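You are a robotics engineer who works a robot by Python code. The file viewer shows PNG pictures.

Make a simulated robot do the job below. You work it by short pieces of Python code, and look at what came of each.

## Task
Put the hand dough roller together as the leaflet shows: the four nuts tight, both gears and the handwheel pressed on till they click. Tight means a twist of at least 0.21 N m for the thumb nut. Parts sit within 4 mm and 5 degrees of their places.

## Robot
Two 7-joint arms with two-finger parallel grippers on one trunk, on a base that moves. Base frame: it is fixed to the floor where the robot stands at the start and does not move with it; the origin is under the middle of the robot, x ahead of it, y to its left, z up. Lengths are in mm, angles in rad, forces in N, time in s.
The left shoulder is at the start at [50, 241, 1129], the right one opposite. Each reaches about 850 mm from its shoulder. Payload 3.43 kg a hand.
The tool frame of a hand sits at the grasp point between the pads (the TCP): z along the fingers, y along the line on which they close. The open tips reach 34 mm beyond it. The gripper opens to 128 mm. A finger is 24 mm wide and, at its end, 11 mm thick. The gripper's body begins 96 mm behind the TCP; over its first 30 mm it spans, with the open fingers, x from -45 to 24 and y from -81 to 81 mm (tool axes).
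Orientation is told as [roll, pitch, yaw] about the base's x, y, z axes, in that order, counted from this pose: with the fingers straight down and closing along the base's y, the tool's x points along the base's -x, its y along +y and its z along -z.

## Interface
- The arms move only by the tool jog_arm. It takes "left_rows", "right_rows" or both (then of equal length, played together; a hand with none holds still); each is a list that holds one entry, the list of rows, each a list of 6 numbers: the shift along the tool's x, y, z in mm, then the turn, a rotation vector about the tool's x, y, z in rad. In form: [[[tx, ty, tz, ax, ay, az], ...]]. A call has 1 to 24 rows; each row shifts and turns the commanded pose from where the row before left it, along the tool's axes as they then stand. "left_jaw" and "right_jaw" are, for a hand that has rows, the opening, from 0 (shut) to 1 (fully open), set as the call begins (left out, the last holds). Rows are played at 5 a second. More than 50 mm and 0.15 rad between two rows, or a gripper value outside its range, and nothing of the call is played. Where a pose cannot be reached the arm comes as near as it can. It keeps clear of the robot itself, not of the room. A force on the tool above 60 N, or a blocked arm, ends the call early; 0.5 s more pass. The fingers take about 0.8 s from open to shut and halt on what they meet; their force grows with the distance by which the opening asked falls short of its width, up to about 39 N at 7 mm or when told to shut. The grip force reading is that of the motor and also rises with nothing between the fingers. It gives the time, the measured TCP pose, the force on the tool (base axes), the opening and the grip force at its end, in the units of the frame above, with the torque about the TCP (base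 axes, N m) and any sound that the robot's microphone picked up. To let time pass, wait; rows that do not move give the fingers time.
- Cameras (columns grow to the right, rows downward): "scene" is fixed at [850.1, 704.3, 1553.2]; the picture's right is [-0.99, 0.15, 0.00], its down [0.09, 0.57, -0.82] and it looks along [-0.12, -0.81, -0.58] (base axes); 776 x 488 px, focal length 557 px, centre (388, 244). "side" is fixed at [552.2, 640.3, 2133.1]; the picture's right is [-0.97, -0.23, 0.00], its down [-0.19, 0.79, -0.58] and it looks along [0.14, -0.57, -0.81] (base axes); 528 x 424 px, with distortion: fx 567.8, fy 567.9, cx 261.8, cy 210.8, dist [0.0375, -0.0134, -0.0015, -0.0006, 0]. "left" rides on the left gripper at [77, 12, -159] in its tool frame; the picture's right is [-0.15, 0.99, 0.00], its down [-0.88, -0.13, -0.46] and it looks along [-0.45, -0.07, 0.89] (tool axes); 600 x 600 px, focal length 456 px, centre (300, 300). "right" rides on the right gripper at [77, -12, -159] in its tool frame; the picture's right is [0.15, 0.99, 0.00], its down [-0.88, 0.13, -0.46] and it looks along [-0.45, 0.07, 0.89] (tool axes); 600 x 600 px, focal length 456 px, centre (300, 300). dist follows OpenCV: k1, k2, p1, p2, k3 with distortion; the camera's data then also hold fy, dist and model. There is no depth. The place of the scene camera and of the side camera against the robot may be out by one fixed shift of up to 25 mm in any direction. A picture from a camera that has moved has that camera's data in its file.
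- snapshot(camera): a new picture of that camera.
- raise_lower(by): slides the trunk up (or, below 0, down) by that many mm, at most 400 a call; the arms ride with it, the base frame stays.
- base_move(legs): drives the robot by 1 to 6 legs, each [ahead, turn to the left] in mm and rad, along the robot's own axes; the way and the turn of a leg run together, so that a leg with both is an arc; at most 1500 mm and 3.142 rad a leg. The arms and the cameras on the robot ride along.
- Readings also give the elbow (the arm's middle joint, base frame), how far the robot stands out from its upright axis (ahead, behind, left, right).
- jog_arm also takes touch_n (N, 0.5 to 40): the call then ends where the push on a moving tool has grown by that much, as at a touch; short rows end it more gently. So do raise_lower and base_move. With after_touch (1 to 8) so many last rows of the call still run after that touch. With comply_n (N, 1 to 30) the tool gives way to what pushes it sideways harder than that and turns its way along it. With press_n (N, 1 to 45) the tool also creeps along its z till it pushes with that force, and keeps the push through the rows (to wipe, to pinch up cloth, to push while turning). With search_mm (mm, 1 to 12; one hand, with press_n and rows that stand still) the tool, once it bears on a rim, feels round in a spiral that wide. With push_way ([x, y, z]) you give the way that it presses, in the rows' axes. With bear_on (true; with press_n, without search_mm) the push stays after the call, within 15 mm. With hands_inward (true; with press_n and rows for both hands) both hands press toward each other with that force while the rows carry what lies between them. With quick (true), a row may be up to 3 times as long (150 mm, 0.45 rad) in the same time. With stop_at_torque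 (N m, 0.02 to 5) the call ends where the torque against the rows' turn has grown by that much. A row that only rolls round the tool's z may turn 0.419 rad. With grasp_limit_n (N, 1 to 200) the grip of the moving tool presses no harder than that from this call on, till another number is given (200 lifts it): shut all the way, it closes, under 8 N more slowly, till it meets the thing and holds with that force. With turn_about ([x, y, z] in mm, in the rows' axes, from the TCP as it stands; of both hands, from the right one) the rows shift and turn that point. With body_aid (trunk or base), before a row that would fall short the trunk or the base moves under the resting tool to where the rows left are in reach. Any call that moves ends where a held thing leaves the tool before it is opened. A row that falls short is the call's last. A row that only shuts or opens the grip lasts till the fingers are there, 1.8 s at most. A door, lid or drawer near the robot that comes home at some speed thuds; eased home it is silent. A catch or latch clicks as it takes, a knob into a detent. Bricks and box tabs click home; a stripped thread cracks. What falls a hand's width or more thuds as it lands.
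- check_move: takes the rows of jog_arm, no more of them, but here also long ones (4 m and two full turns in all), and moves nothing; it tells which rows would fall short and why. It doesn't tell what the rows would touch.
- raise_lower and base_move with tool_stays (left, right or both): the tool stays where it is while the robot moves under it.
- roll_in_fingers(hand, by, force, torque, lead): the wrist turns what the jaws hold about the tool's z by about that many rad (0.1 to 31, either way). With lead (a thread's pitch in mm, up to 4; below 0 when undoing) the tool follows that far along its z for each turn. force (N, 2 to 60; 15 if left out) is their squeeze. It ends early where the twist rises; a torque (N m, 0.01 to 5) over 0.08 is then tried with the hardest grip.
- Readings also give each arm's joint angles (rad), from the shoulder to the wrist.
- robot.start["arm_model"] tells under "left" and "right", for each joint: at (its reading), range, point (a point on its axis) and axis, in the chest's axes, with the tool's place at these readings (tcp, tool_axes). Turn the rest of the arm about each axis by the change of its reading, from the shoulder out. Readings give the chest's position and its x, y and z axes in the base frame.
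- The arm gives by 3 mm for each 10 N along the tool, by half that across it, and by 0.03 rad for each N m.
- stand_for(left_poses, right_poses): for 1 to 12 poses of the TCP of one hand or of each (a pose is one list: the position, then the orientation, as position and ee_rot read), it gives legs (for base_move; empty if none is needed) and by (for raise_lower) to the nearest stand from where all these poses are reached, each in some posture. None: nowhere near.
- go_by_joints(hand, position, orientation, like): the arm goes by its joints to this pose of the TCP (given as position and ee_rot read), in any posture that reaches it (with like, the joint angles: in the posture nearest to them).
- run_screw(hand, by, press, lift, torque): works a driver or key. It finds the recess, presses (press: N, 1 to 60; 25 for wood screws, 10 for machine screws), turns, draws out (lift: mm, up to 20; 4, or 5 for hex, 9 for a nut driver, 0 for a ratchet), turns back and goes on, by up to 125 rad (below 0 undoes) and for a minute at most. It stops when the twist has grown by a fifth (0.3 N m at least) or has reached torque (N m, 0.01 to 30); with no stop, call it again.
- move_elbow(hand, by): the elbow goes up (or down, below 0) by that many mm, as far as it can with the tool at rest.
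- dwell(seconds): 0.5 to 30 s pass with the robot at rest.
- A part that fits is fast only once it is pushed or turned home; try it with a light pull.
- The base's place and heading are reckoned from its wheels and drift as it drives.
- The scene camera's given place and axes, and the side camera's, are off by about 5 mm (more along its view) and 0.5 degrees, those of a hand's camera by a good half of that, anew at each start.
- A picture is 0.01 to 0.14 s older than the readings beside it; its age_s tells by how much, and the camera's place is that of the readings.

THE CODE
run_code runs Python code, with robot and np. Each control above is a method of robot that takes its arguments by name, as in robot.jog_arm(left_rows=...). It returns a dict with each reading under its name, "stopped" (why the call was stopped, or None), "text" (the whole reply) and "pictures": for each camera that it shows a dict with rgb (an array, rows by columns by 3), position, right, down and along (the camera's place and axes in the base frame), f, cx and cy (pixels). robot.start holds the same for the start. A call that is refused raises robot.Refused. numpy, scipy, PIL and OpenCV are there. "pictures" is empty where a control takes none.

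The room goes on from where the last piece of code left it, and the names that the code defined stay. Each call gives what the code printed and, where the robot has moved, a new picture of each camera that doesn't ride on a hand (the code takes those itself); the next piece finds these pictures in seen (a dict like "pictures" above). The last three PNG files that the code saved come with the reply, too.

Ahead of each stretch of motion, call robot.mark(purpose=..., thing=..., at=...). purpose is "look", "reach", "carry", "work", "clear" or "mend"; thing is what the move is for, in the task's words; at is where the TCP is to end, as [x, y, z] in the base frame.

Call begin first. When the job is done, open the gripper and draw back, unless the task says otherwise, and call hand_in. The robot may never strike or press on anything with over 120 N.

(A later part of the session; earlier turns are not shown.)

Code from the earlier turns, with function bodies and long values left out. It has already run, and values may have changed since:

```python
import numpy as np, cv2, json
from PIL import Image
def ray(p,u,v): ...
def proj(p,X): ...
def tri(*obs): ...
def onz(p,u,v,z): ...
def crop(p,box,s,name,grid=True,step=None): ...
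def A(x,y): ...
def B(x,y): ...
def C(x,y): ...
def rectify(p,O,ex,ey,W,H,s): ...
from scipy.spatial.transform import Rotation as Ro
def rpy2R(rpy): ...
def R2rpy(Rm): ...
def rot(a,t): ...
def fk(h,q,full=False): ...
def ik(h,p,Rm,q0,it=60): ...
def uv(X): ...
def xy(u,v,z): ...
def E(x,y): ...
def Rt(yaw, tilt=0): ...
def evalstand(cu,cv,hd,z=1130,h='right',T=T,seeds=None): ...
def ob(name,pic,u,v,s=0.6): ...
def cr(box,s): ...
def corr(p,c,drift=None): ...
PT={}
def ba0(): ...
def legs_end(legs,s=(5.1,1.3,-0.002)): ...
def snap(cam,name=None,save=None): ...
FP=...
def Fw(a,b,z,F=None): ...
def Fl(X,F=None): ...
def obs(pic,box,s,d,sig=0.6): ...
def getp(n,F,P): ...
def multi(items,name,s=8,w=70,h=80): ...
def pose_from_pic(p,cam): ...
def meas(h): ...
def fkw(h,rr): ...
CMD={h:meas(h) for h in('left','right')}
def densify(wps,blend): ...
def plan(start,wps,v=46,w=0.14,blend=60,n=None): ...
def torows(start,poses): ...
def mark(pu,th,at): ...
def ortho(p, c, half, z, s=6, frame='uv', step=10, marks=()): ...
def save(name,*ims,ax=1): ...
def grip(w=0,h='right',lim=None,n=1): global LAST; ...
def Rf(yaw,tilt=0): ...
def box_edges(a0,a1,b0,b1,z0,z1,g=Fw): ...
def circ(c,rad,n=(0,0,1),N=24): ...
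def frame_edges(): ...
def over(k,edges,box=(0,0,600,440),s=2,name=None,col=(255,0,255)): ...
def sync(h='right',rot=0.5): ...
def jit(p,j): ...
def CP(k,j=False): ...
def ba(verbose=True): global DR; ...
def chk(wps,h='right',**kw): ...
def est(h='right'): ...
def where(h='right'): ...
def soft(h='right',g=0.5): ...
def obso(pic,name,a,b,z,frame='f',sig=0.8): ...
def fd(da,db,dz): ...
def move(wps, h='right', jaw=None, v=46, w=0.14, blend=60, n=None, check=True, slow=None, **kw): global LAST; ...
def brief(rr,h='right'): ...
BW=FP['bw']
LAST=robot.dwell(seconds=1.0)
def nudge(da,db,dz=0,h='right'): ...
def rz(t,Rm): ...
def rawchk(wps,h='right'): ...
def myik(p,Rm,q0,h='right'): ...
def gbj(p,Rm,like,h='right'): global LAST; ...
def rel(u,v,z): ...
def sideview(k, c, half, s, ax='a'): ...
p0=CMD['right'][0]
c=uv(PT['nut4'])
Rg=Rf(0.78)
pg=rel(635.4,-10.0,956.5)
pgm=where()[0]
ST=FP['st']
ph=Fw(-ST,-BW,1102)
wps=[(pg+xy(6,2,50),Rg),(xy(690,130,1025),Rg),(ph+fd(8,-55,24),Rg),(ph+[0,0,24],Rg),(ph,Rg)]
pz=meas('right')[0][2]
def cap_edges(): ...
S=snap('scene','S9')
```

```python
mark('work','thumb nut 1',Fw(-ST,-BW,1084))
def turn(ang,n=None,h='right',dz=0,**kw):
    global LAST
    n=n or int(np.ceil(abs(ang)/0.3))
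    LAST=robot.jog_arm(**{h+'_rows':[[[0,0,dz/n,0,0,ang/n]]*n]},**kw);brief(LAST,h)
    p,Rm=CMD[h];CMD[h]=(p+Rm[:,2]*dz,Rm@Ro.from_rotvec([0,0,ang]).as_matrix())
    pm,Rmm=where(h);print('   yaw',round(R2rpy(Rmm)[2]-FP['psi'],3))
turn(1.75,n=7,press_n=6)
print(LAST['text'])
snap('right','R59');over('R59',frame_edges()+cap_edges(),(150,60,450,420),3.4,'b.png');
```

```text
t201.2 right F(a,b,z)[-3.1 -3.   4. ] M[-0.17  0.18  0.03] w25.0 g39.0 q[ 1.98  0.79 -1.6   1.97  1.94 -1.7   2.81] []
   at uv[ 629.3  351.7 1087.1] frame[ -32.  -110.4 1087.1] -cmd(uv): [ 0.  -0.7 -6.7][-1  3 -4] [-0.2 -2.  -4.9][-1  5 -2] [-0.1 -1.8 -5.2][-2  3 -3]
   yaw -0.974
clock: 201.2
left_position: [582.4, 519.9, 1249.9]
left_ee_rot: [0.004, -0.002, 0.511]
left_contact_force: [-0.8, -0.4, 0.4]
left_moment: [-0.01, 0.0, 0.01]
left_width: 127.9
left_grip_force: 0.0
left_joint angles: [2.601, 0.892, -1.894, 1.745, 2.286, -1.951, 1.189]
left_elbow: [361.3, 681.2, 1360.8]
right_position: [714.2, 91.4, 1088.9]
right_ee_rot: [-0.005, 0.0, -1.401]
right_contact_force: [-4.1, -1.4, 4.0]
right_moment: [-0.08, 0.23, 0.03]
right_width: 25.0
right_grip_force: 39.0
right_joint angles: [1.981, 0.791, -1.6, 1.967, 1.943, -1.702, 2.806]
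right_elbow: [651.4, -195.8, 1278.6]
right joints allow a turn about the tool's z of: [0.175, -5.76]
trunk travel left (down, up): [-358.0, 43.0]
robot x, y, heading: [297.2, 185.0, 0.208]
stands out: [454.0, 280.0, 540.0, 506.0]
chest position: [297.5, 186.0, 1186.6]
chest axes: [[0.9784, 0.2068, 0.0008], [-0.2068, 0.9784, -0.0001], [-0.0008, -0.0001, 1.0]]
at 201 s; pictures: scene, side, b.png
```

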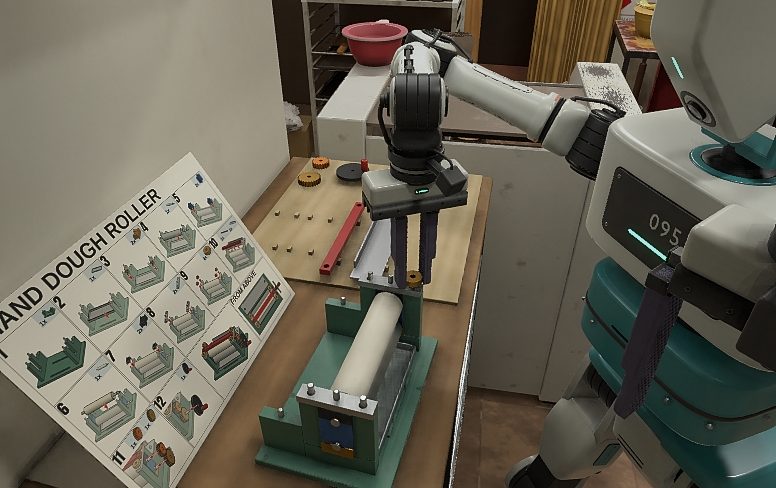

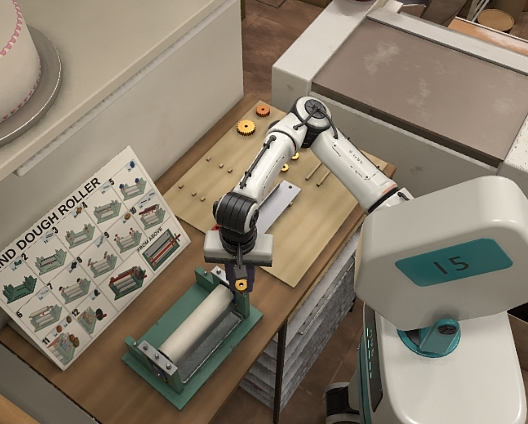

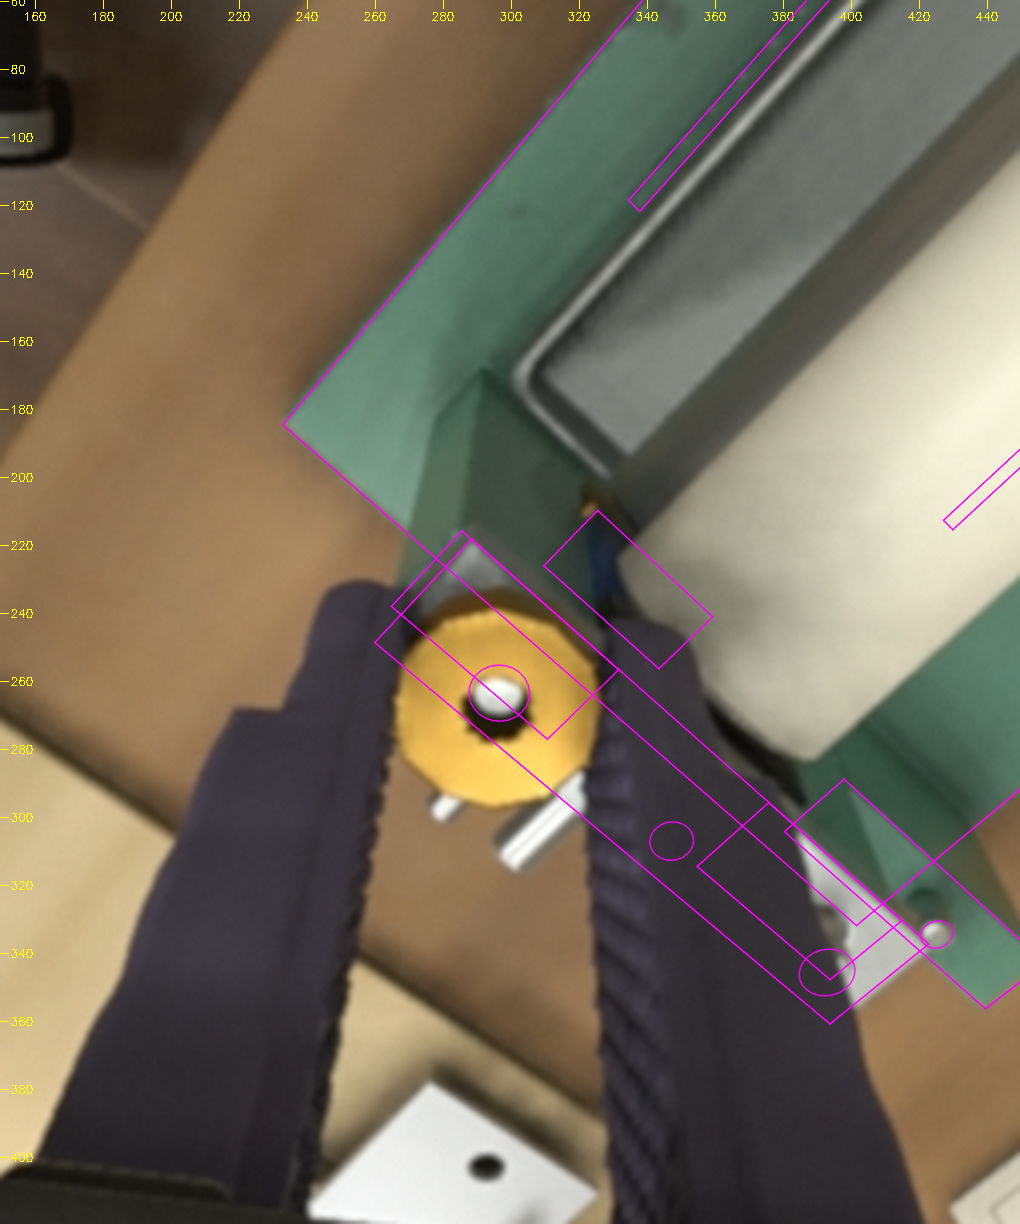

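```python
def yawf(Rm): return R2rpy(Rm)[2]-FP['psi']
def rollrows(dp,ang,n):
    # n rows that shift by dp (base frame) and roll by ang about the tool's z
    p,Rm=CMD['right'];poses=[(p+dp*(i+1)/n,Rm@Ro.from_rotvec([0,0,ang*(i+1)/n]).as_matrix()) for i in range(n)]
    return torows(CMD['right'],poses),poses[-1]
def back(to,dp=np.zeros(3),jaw=33):
    global LAST
    ang=yawf(CMD['right'][1])-to;rows,end=rollrows(dp,ang,int(np.ceil(abs(ang)/0.4)))
    LAST=robot.jog_arm(right_rows=[[[0]*6]+rows],right_jaw=jaw/128);CMD['right']=end
    if LAST['stopped']: brief(LAST);raise RuntimeError('back stroke stopped')
def fwd(to,lim=12,tq=0.08,pitch=1.25,step=0.32):
    global LAST
    ang=yawf(CMD['right'][1])-to;rows,end=rollrows(np.array([0,0,-pitch*ang/2/np.pi]),ang,int(np.ceil(abs(ang)/step)))
    LAST=robot.jog_arm(right_rows=[[[0]*6]+rows],right_jaw=0,grasp_limit_n=lim,stop_at_torque=tq)
    pm,Rm=meas('right')
    if LAST['stopped']: CMD['right']=(CMD['right'][0],rz(yawf(Rm)-yawf(CMD['right'][1]),CMD['right'][1]))
    else: CMD['right']=end
    F=Fl(np.array(LAST['right_contact_force'])+Fw(0,0,0))
    print(f"t{LAST['clock']} yaw{yawf(Rm):.2f} at{Fl(pm).round(1)} F{F.round(1)} Mz{LAST['right_moment'][2]} w{LAST['right_width']} g{LAST['right_grip_force']}",(LAST['stopped'] or '')[:90],[l for l in LAST['text'].split('\n') if 'sound' in l or 'hear' in l])
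    return bool(LAST['stopped']),F
CMD['right']=(CMD['right'][0]*[1,1,0]+[0,0,1087.0],CMD['right'][1])
back(0.597,fd(-0.4,-0.4,2.0))
snap('right','N0');where()
fwd(-0.785)
for i in range(2):
    back(0.785);fwd(-0.785)
back(0.785);snap('right','N1');where()
save('a.png',over('N0',[],(240,200,360,320),6),over('N1',[],(240,200,360,320),6))
```

```text
at uv[ 629.7  352.2 1086. ] frame[ -31.6 -109.9 1086. ] -cmd(uv): [ 0.9  0.2 -3. ][2 0 3] [ 2.1 -0.8 -1.8][3 1 1] [ 1.2 -1.4 -2.6][3 2 2]
t205.6 yaw-0.79 at[ -31.8 -110.6 1087.5] F[-1.6 -1.1  1.2] Mz0.02 w25.5 g10.8  []
t209.7 yaw-0.79 at[ -32.6 -109.3 1084.9] F[-2.6 -0.4 -0.2] Mz0.02 w25.5 g10.8  []
t214.3 yaw-0.79 at[ -30.7 -111.9 1085.9] F[-1.7 -2.4  2.4] Mz0.0 w25.3 g11.3  []
   at uv[ 630.2  352.5 1084.7] frame[ -31.1 -109.6 1084.7] -cmd(uv): [ 1.4  0.5 -3.4][-1  2  0] [ 1.5  0.5 -2.2][0 3 0] [ 1.2  0.7 -2.8][2 2 1]
at 216 s; pictures: scene, side, a.png
```

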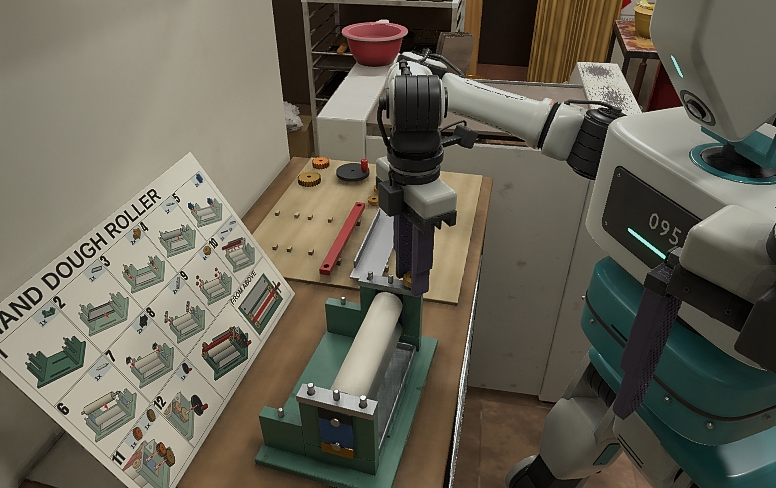

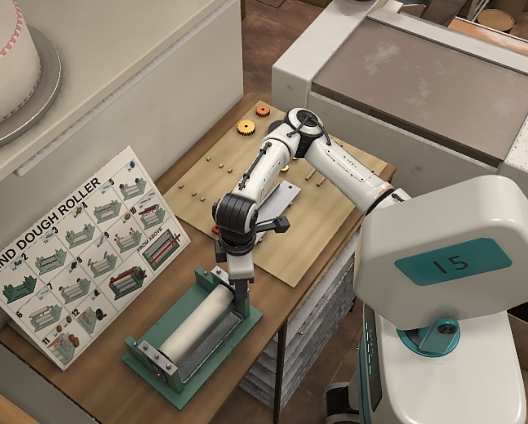

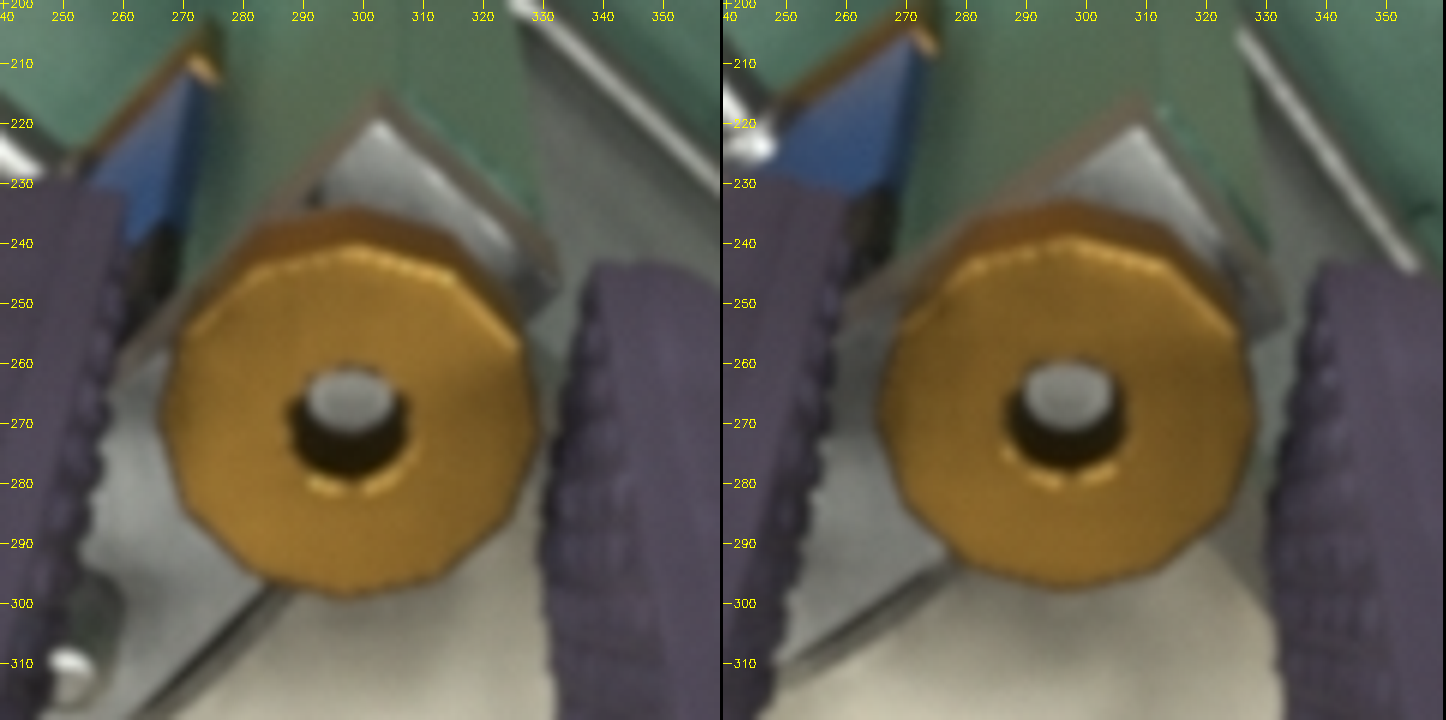

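```python
def rundown(nmax,dp0=np.zeros(3),first_back=True):
    dp=dp0
    for i in range(nmax):
        if i or first_back: back(0.785,dp);dp=np.zeros(3)
        st,F=fwd(-0.785)
        if st: return True
        dp=dp+fd(*np.clip(F[:2]*0.08,-0.3,0.3),0)
    return False
print(rundown(12,fd(-0.3,-0.2,1.8),first_back=False))
snap('right','N2');S=snap('scene','S10');crop(S,(360,240,450,320),8,'b.png')
save('a.png',over('N1',[],(240,200,360,320),6),over('N2',[],(240,200,360,320),6))
```

```text
t218.5 yaw-0.78 at[ -32.5 -111.7 1085.2] F[-4.5 -2.2  2.7] Mz0.04 w25.4 g11.2  []
t223.5 yaw-0.79 at[ -30.6 -109.9 1087.4] F[ 1.  -4.5  1.2] Mz0.02 w25.2 g11.0  []
t228.2 yaw-0.79 at[ -31.6 -109.8 1086.9] F[-0.1 -0.2  2.6] Mz0.04 w25.7 g11.2  []
t232.5 yaw-0.79 at[ -30.7 -110.8 1086. ] F[ 1.2 -3.   0.3] Mz0.05 w25.4 g11.3  []
t236.5 yaw-0.79 at[ -31.8 -111.  1086.2] F[-3.8  2.   0.5] Mz0.04 w25.4 g11.3  []
t240.7 yaw-0.79 at[ -31.4 -111.  1084. ] F[ 0.4 -0.2  0.3] Mz0.02 w25.8 g9.5  []
t245.1 yaw-0.79 at[ -32.7 -110.9 1084.1] F[-0.5 -0.8  0.6] Mz0.05 w25.4 g10.6  []
t249.3 yaw-0.79 at[ -32.7 -110.9 1084.7] F[2.6 1.2 0.4] Mz0.03 w25.8 g9.6  []
t253.4 yaw-0.79 at[ -32.7 -110.4 1083.1] F[-2.7  1.7  1.9] Mz0.04 w25.5 g11.2  []
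t257.9 yaw-0.79 at[ -32.1 -110.8 1081.7] F[-3.2 -0.8  0. ] Mz0.02 w25.6 g11.0  []
t262.2 yaw-0.79 at[ -31.9 -110.1 1084.2] F[-0.2  2.   1.4] Mz-0.01 w25.6 g11.8  []
t266.6 yaw-0.79 at[ -32.  -109.8 1082.8] F[-2.4 -0.1  2. ] Mz0.05 w25.6 g11.7  []
False
at 267 s; pictures: scene, side, b.png, a.png
```

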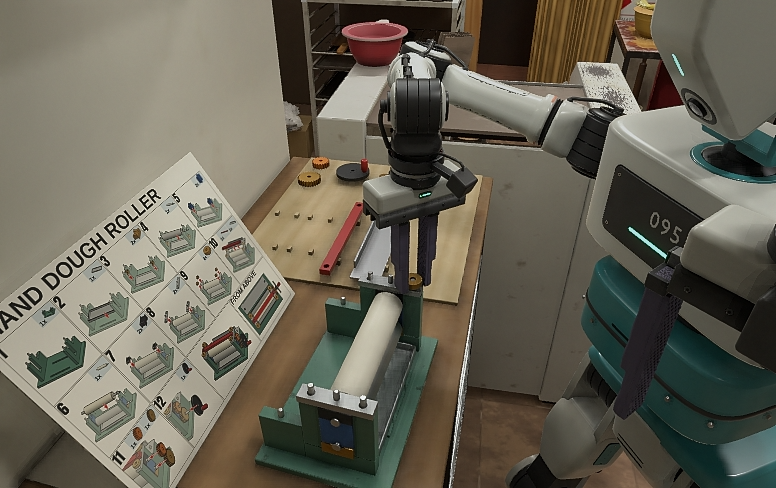

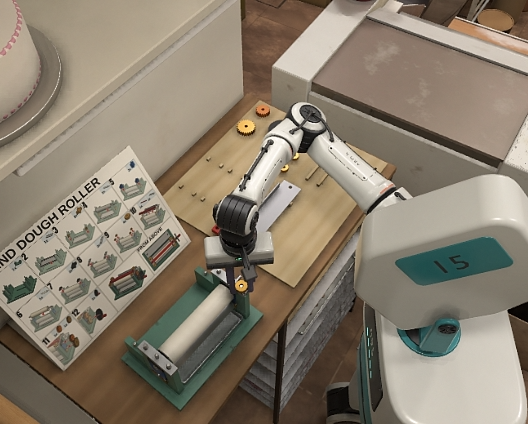

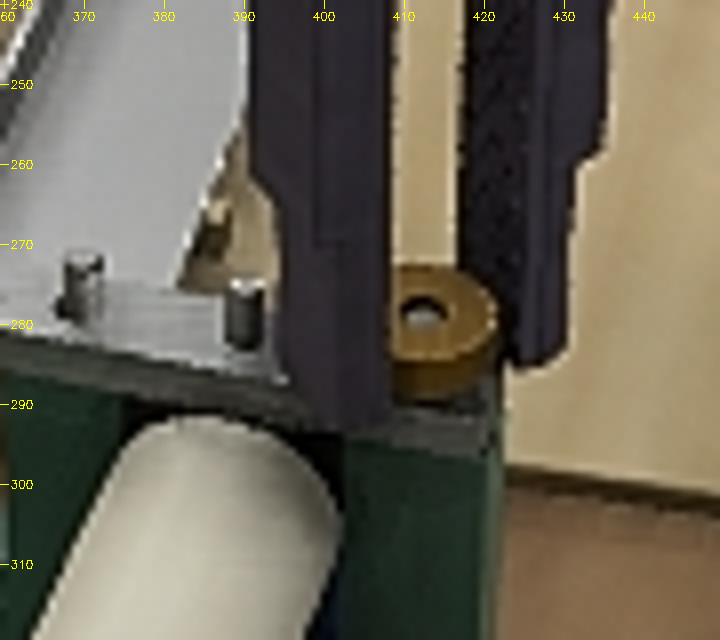

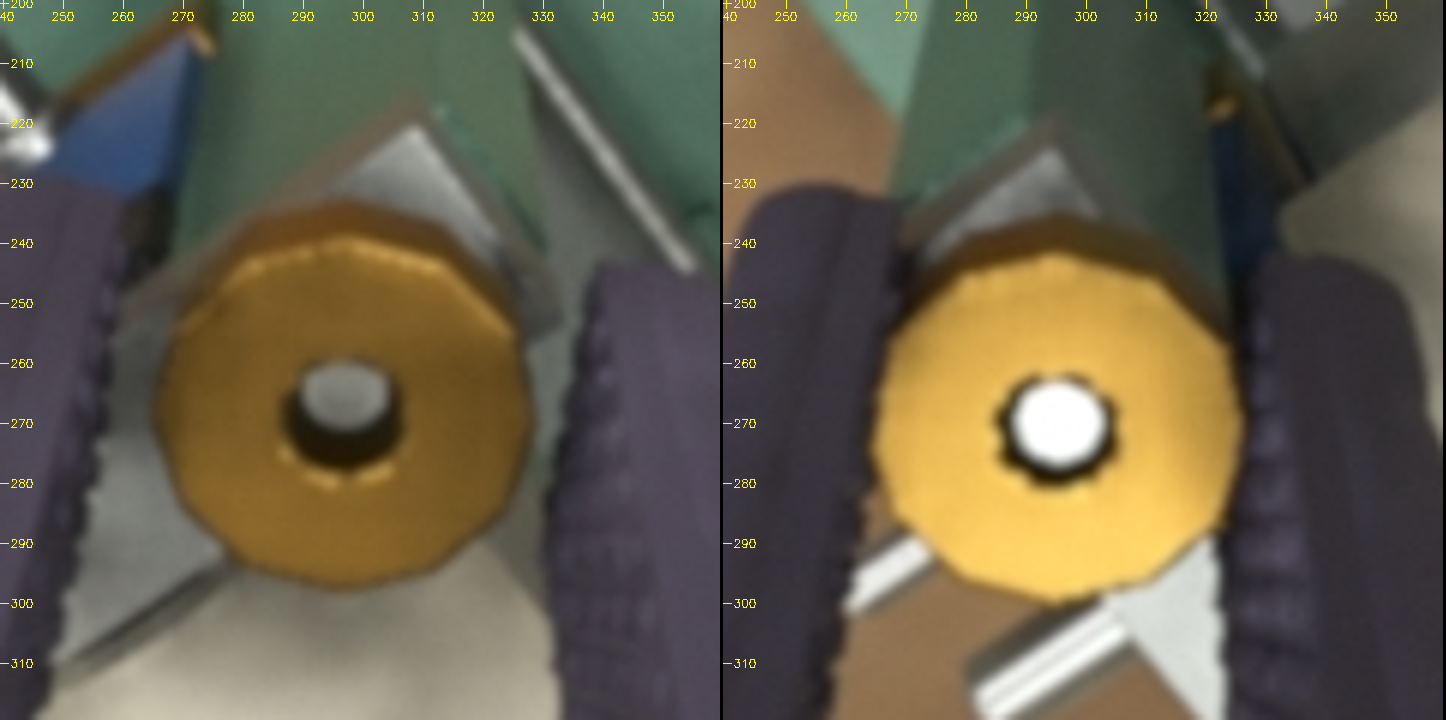

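```python
print(rundown(5))
snap('right','N3');S=snap('scene','S11');crop(S,(360,240,450,320),8,'b.png')
save('a.png',over('N2',[],(240,200,360,320),6),over('N3',[],(240,200,360,320),6))
```

```text
t271.0 yaw-0.47 at[ -32.8 -109.2 1081.8] F[-2.   0.2  0.7] Mz-0.03 w25.5 g10.9 stopped in row 6 (right hand): the torque grew by the amount asked; the commanded pose is  []
True
at 271 s; pictures: scene, side, b.png, a.png
```

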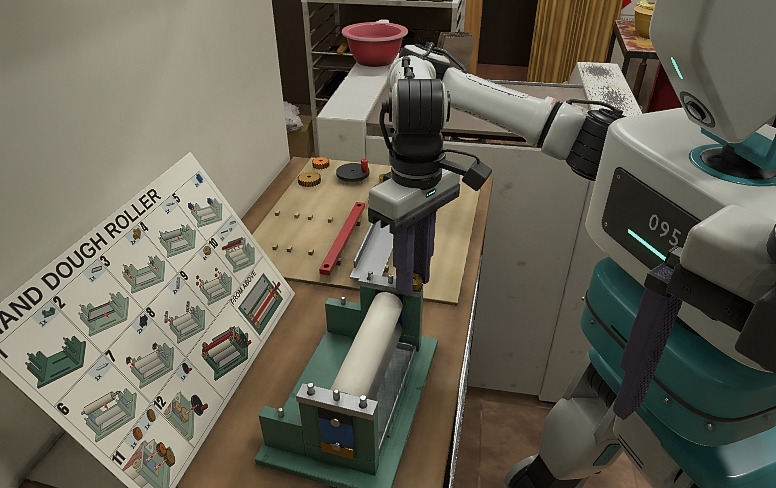

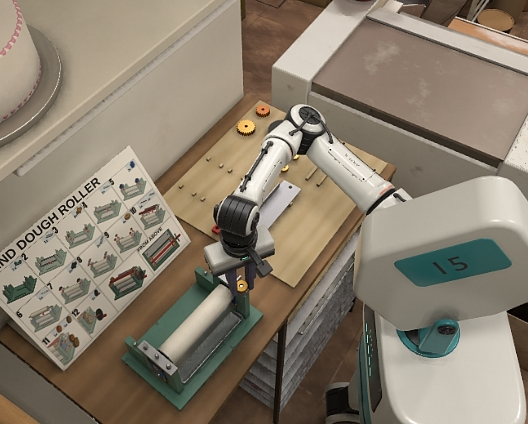

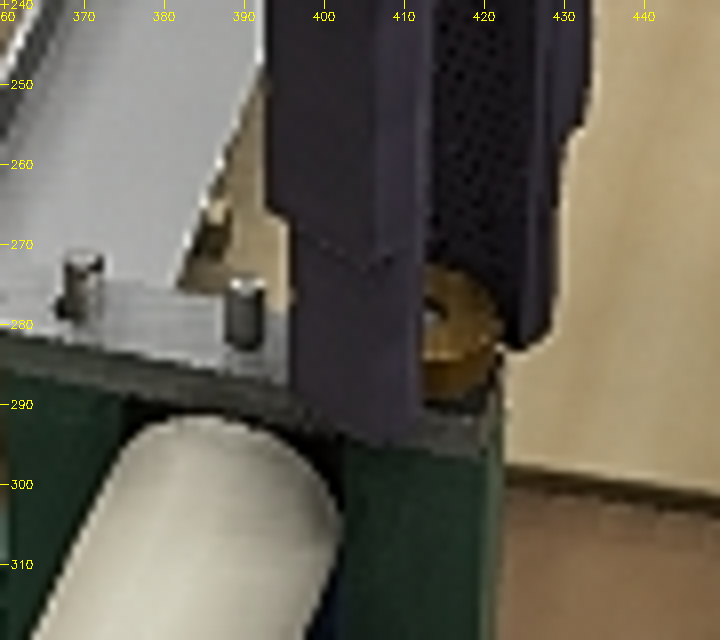

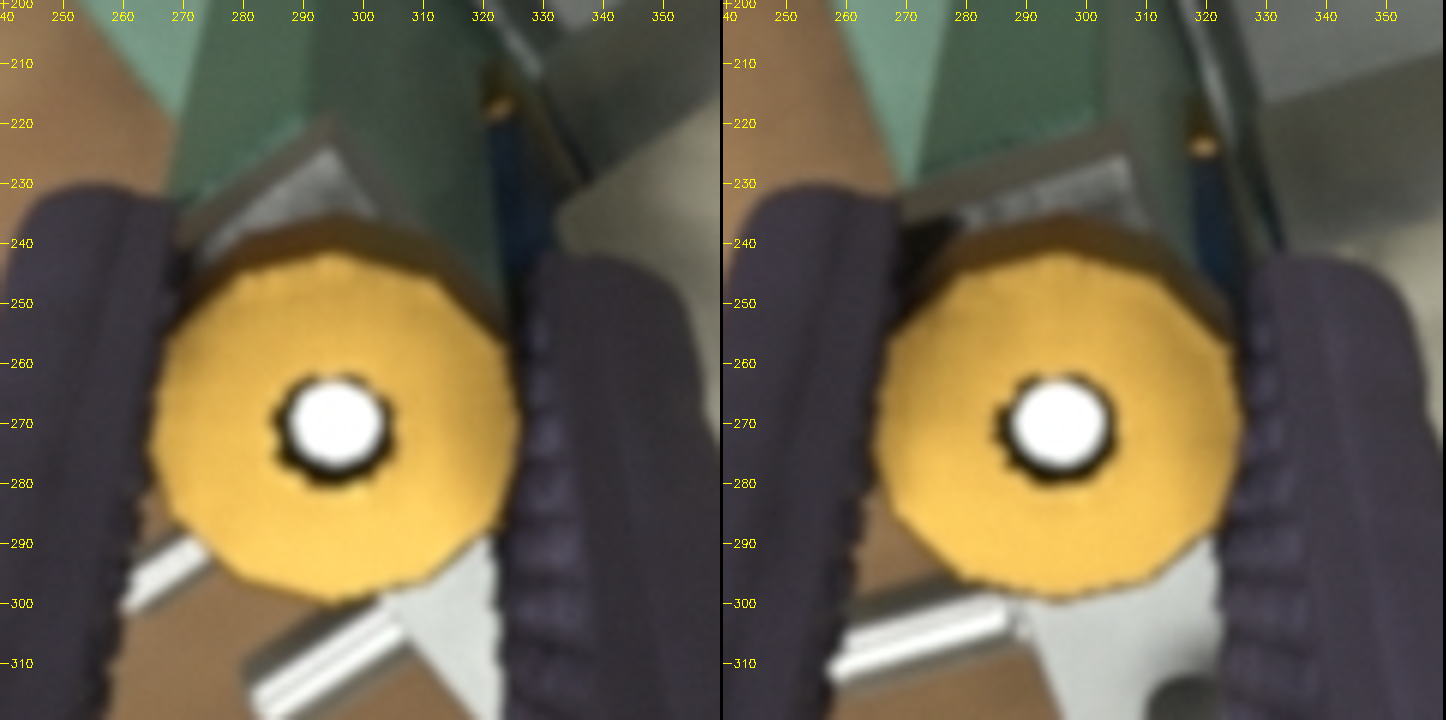

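```python
p=snap('right','R60','r.png')
p=snap('scene','S12','s.png')
Image.fromarray(p['rgb']).resize((1552,976),Image.BICUBIC).save('s.png')
print(Fl(CMD['right'][0]),yawf(CMD['right'][1]))
```

```text
[ -33.48679521 -110.67739028 1086.15227777] -0.4668184792819156
at 271 s; pictures: r.png, s.png
```

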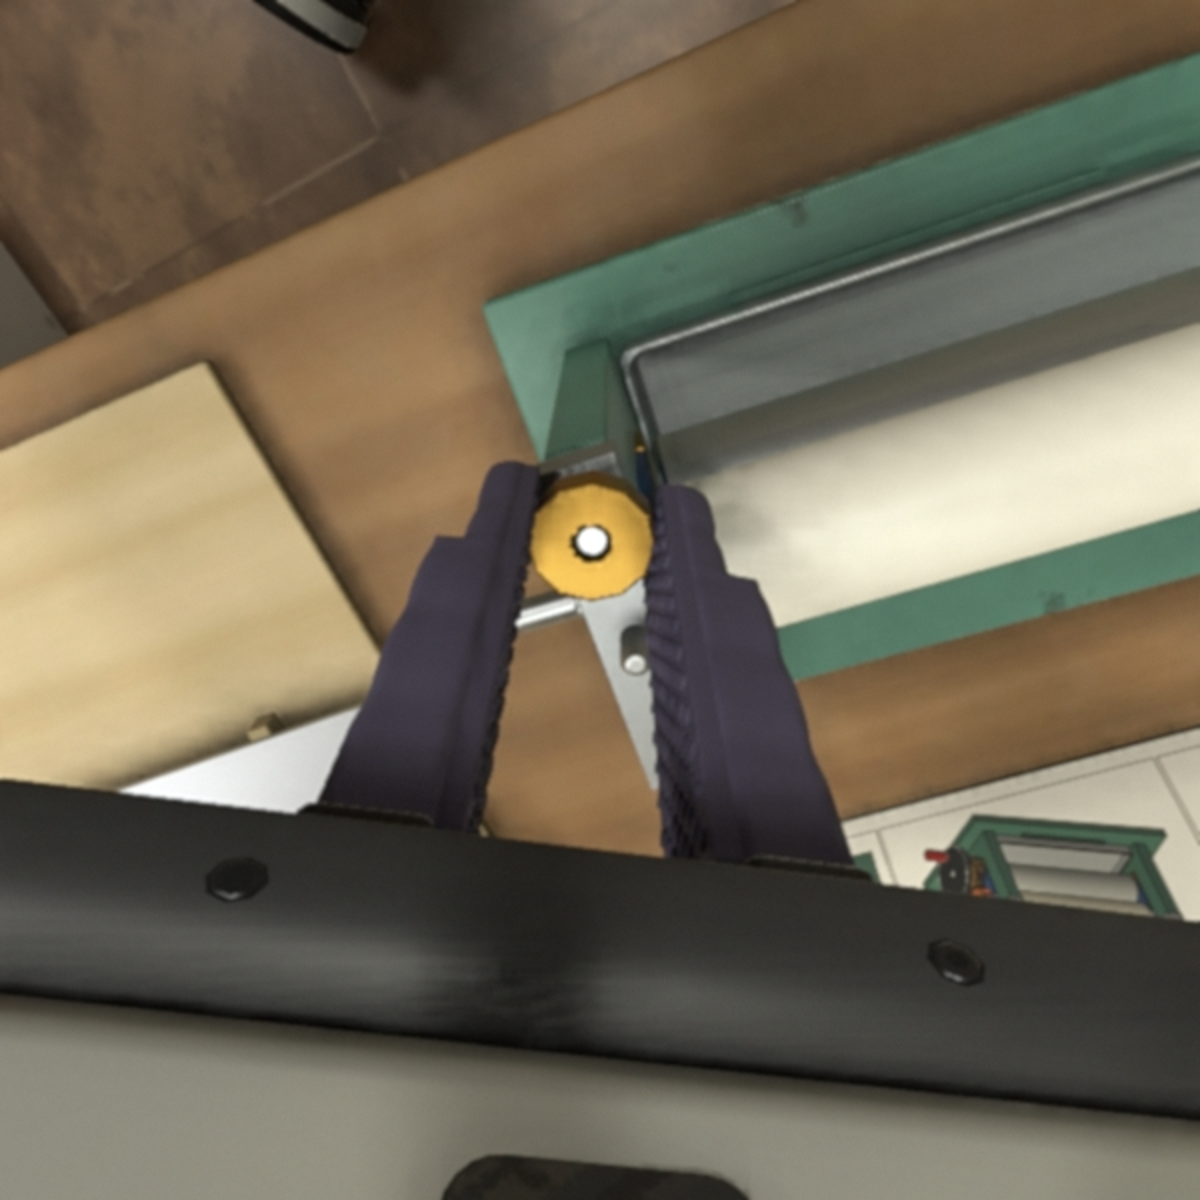

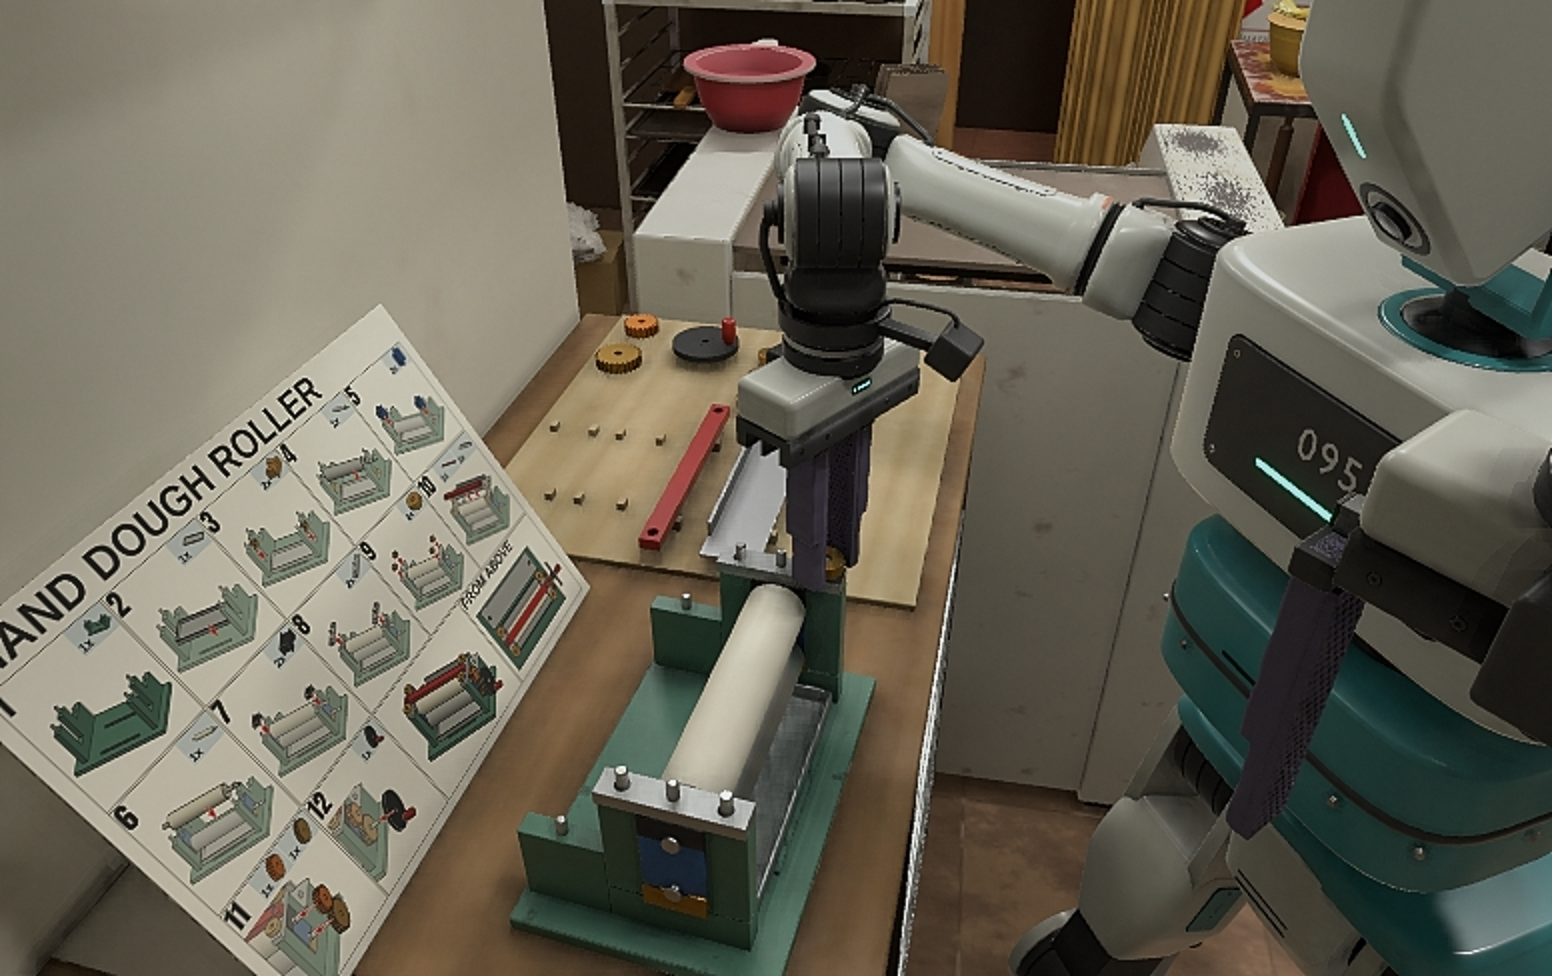

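```python
CMD['right']=(Fw(-32.5,-110.2,1082.5),CMD['right'][1])
mark('work','thumb nut 1: tighten',CMD['right'][0])
def tighten(nrows=16,step=0.022,tq=0.27):
    global LAST
    y0=yawf(meas('right')[1])
    LAST=robot.jog_arm(right_rows=[[[0]*6]*2+[[0,0,1.25*step/2/np.pi,0,0,step]]*nrows],right_jaw=0,grasp_limit_n=200,stop_at_torque=tq)
    brief(LAST);pm,Rm=meas('right');y1=yawf(Rm)
    if LAST['stopped']: CMD['right']=(CMD['right'][0],rz(y1-yawf(CMD['right'][1]),CMD['right'][1]))
    else: CMD['right']=(CMD['right'][0],rz(-nrows*step,CMD['right'][1]))
    print('yaw',round(y0,3),'->',round(y1,3),'Mz',LAST['right_moment'],LAST['stopped']);return LAST['stopped']
tighten()
print(LAST['text'])
p=snap('right','R61','r.png')
```

```text
t275.0 right F(a,b,z)[ 0.  -0.8  0.2] M[ 0.06 -0.03 -0.13] w25.0 g37.3 q[ 1.88  0.79 -1.5   1.98  1.89 -1.75  2.5 ] ['stopped in row 10 (right hand): the torque grew by the amount asked; the commanded pose is now the measured one']
yaw -0.467 -> -0.629 Mz [0.04, -0.05, -0.13] stopped in row 10 (right hand): the torque grew by the amount asked; the commanded pose is now the measured one
clock: 275.0
left_position: [583.4, 520.4, 1248.7]
left_ee_rot: [0.004, -0.002, 0.511]
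left_contact_force: [0.3, 0.7, -0.4]
left_moment: [-0.03, -0.01, 0.03]
left_width: 127.9
left_grip_force: 0.0
left_joint angles: [2.601, 0.892, -1.892, 1.744, 2.286, -1.951, 1.189]
left_elbow: [361.5, 680.1, 1361.1]
right_position: [713.8, 92.2, 1081.9]
right_ee_rot: [-0.002, -0.006, -1.059]
right_contact_force: [-0.3, -0.7, 0.2]
right_moment: [0.04, -0.05, -0.13]
right_width: 25.0
right_grip_force: 37.3
right_joint angles: [1.881, 0.787, -1.496, 1.977, 1.892, -1.754, 2.496]
right_elbow: [656.8, -195.2, 1258.2]
right joints allow a turn about the tool's z of: [0.524, -5.411]
trunk travel left (down, up): [-357.0, 44.0]
robot x, y, heading: [297.2, 185.1, 0.208]
stands out: [457.0, 280.0, 540.0, 507.0]
chest position: [298.3, 185.8, 1185.5]
chest axes: [[0.9784, 0.2068, 0.0], [-0.2068, 0.9784, 0.0], [0.0, 0.0, 1.0]]
stopped in row 10 (right hand): the torque grew by the amount asked; the commanded pose is now the measured one
at 275 s; pictures: scene, side, r.png
```

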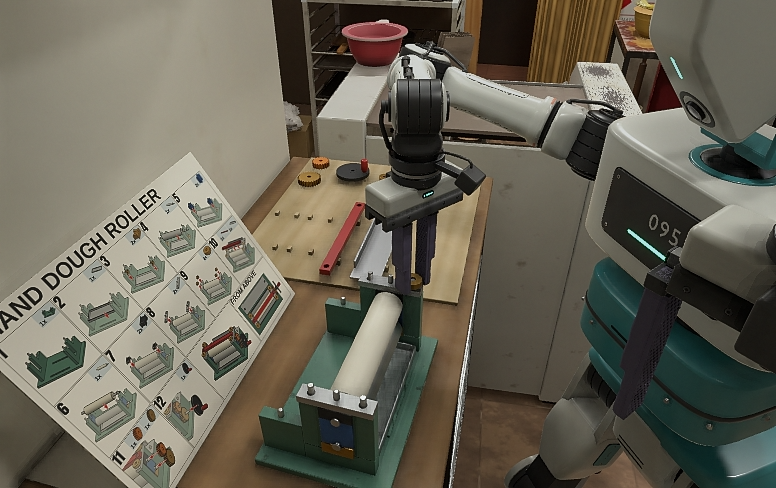

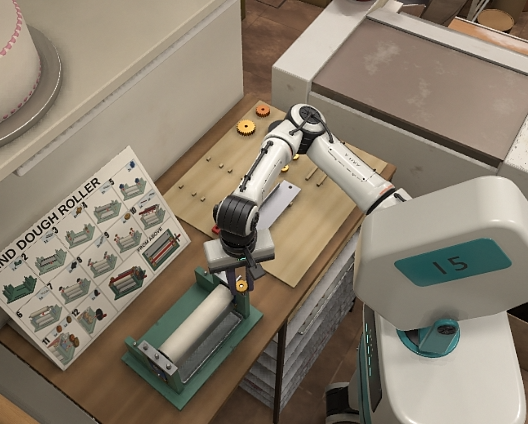

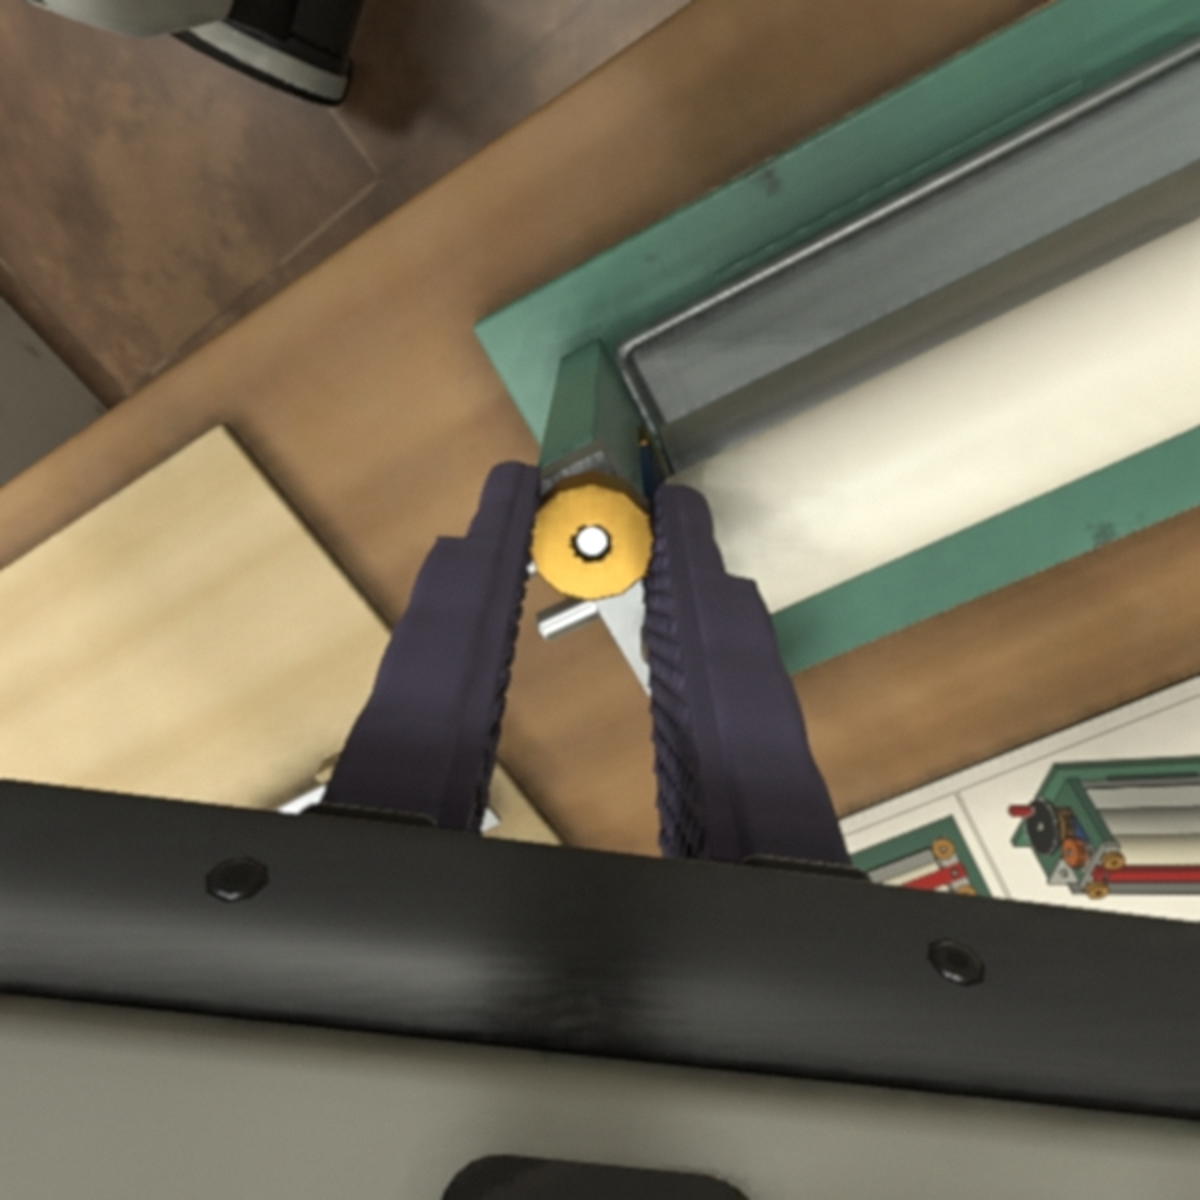

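```python
def twist(ang,n=2):
    global LAST
    LAST=robot.jog_arm(right_rows=[[[0,0,0,0,0,ang/n]]*n+[[0]*6]*2])
    CMD['right']=(CMD['right'][0],rz(-ang,CMD['right'][1]));brief(LAST)
    print('yaw',round(yawf(meas('right')[1]),3),'Mz',LAST['right_moment'][2]);return LAST['right_moment'][2]
twist(0.05)
```

```text
t275.9 right F(a,b,z)[ 1.1 -0.   2.7] M[0.03 0.06 0.29] w25.0 g36.9 q[ 1.88  0.79 -1.5   1.98  1.89 -1.75  2.53] []
yaw -0.664 Mz 0.29
at 276 s; pictures: scene, side
```

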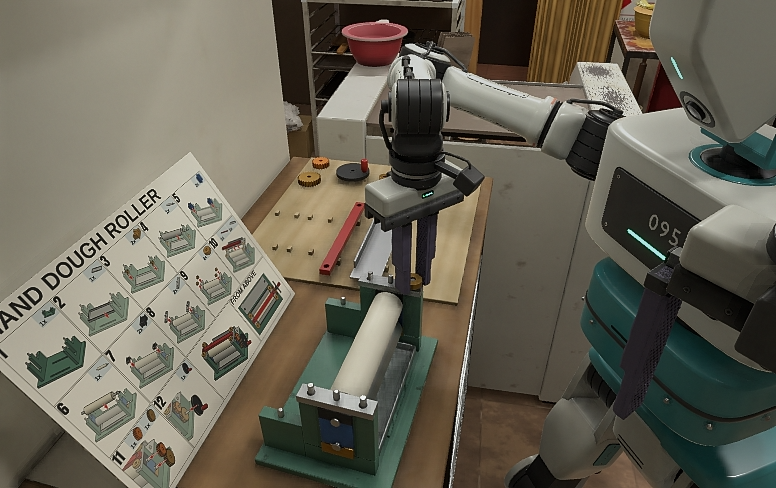

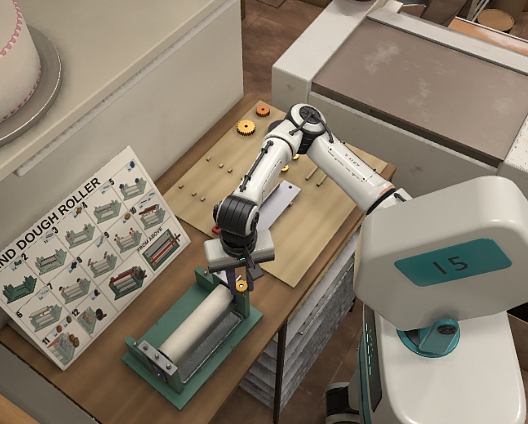

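```python
NUTS={2:(802.3,-62.4),3:(803,-115.4),4:(803.2,-167.7)}
def to_nut(k):
    p,Rc=CMD['right'];Rn=Rf(0.78);u,v=NUTS[k]
    mark('clear',f'thumb nut {k-1}',p+[0,0,42])
    grip(36,lim=200)
    hov=xy(u,v,990)
    mark('reach',f'thumb nut {k}',xy(u,v,956))
    move([(np.r_[p[:2],1125],Rc),(xy(680,270,1125),Rf(0.0)),(xy(735,90,1050),Rf(0.5)),(xy(u,v,1020),Rn),(hov,Rn)],jaw=40,blend=[22,60,80,25])
to_nut(2)
p=snap('right','R62','r.png')
save('o.png',ortho('R62',NUTS[2],50,929.7,8,'uv',marks=[(*NUTS[2],12.5)]))
```

```text
t276.7 right F(a,b,z)[0.2 0.8 0.2] M[0.01 0.   0.01] w35.9 g0.1 q[ 1.88  0.79 -1.5   1.98  1.89 -1.75  2.54] []
t280.3 right F(a,b,z)[0.5 0.2 0.5] M[-0.02 -0.01  0.02] w40.0 g0.2 q[ 1.61  1.75 -1.46  1.6   1.56 -1.72 -0.3 ] []
   at uv[802.6 -60.1 992. ] frame[ 161.  -513.5  992. ] -cmd(uv): [0.3 2.3 2. ][-6 -2  3] [1.2 1.7 2. ][-6 -2  2] [1.1 2.5 3.1][-3 -1  3]
at 280 s; pictures: scene, side, r.png, o.png
```

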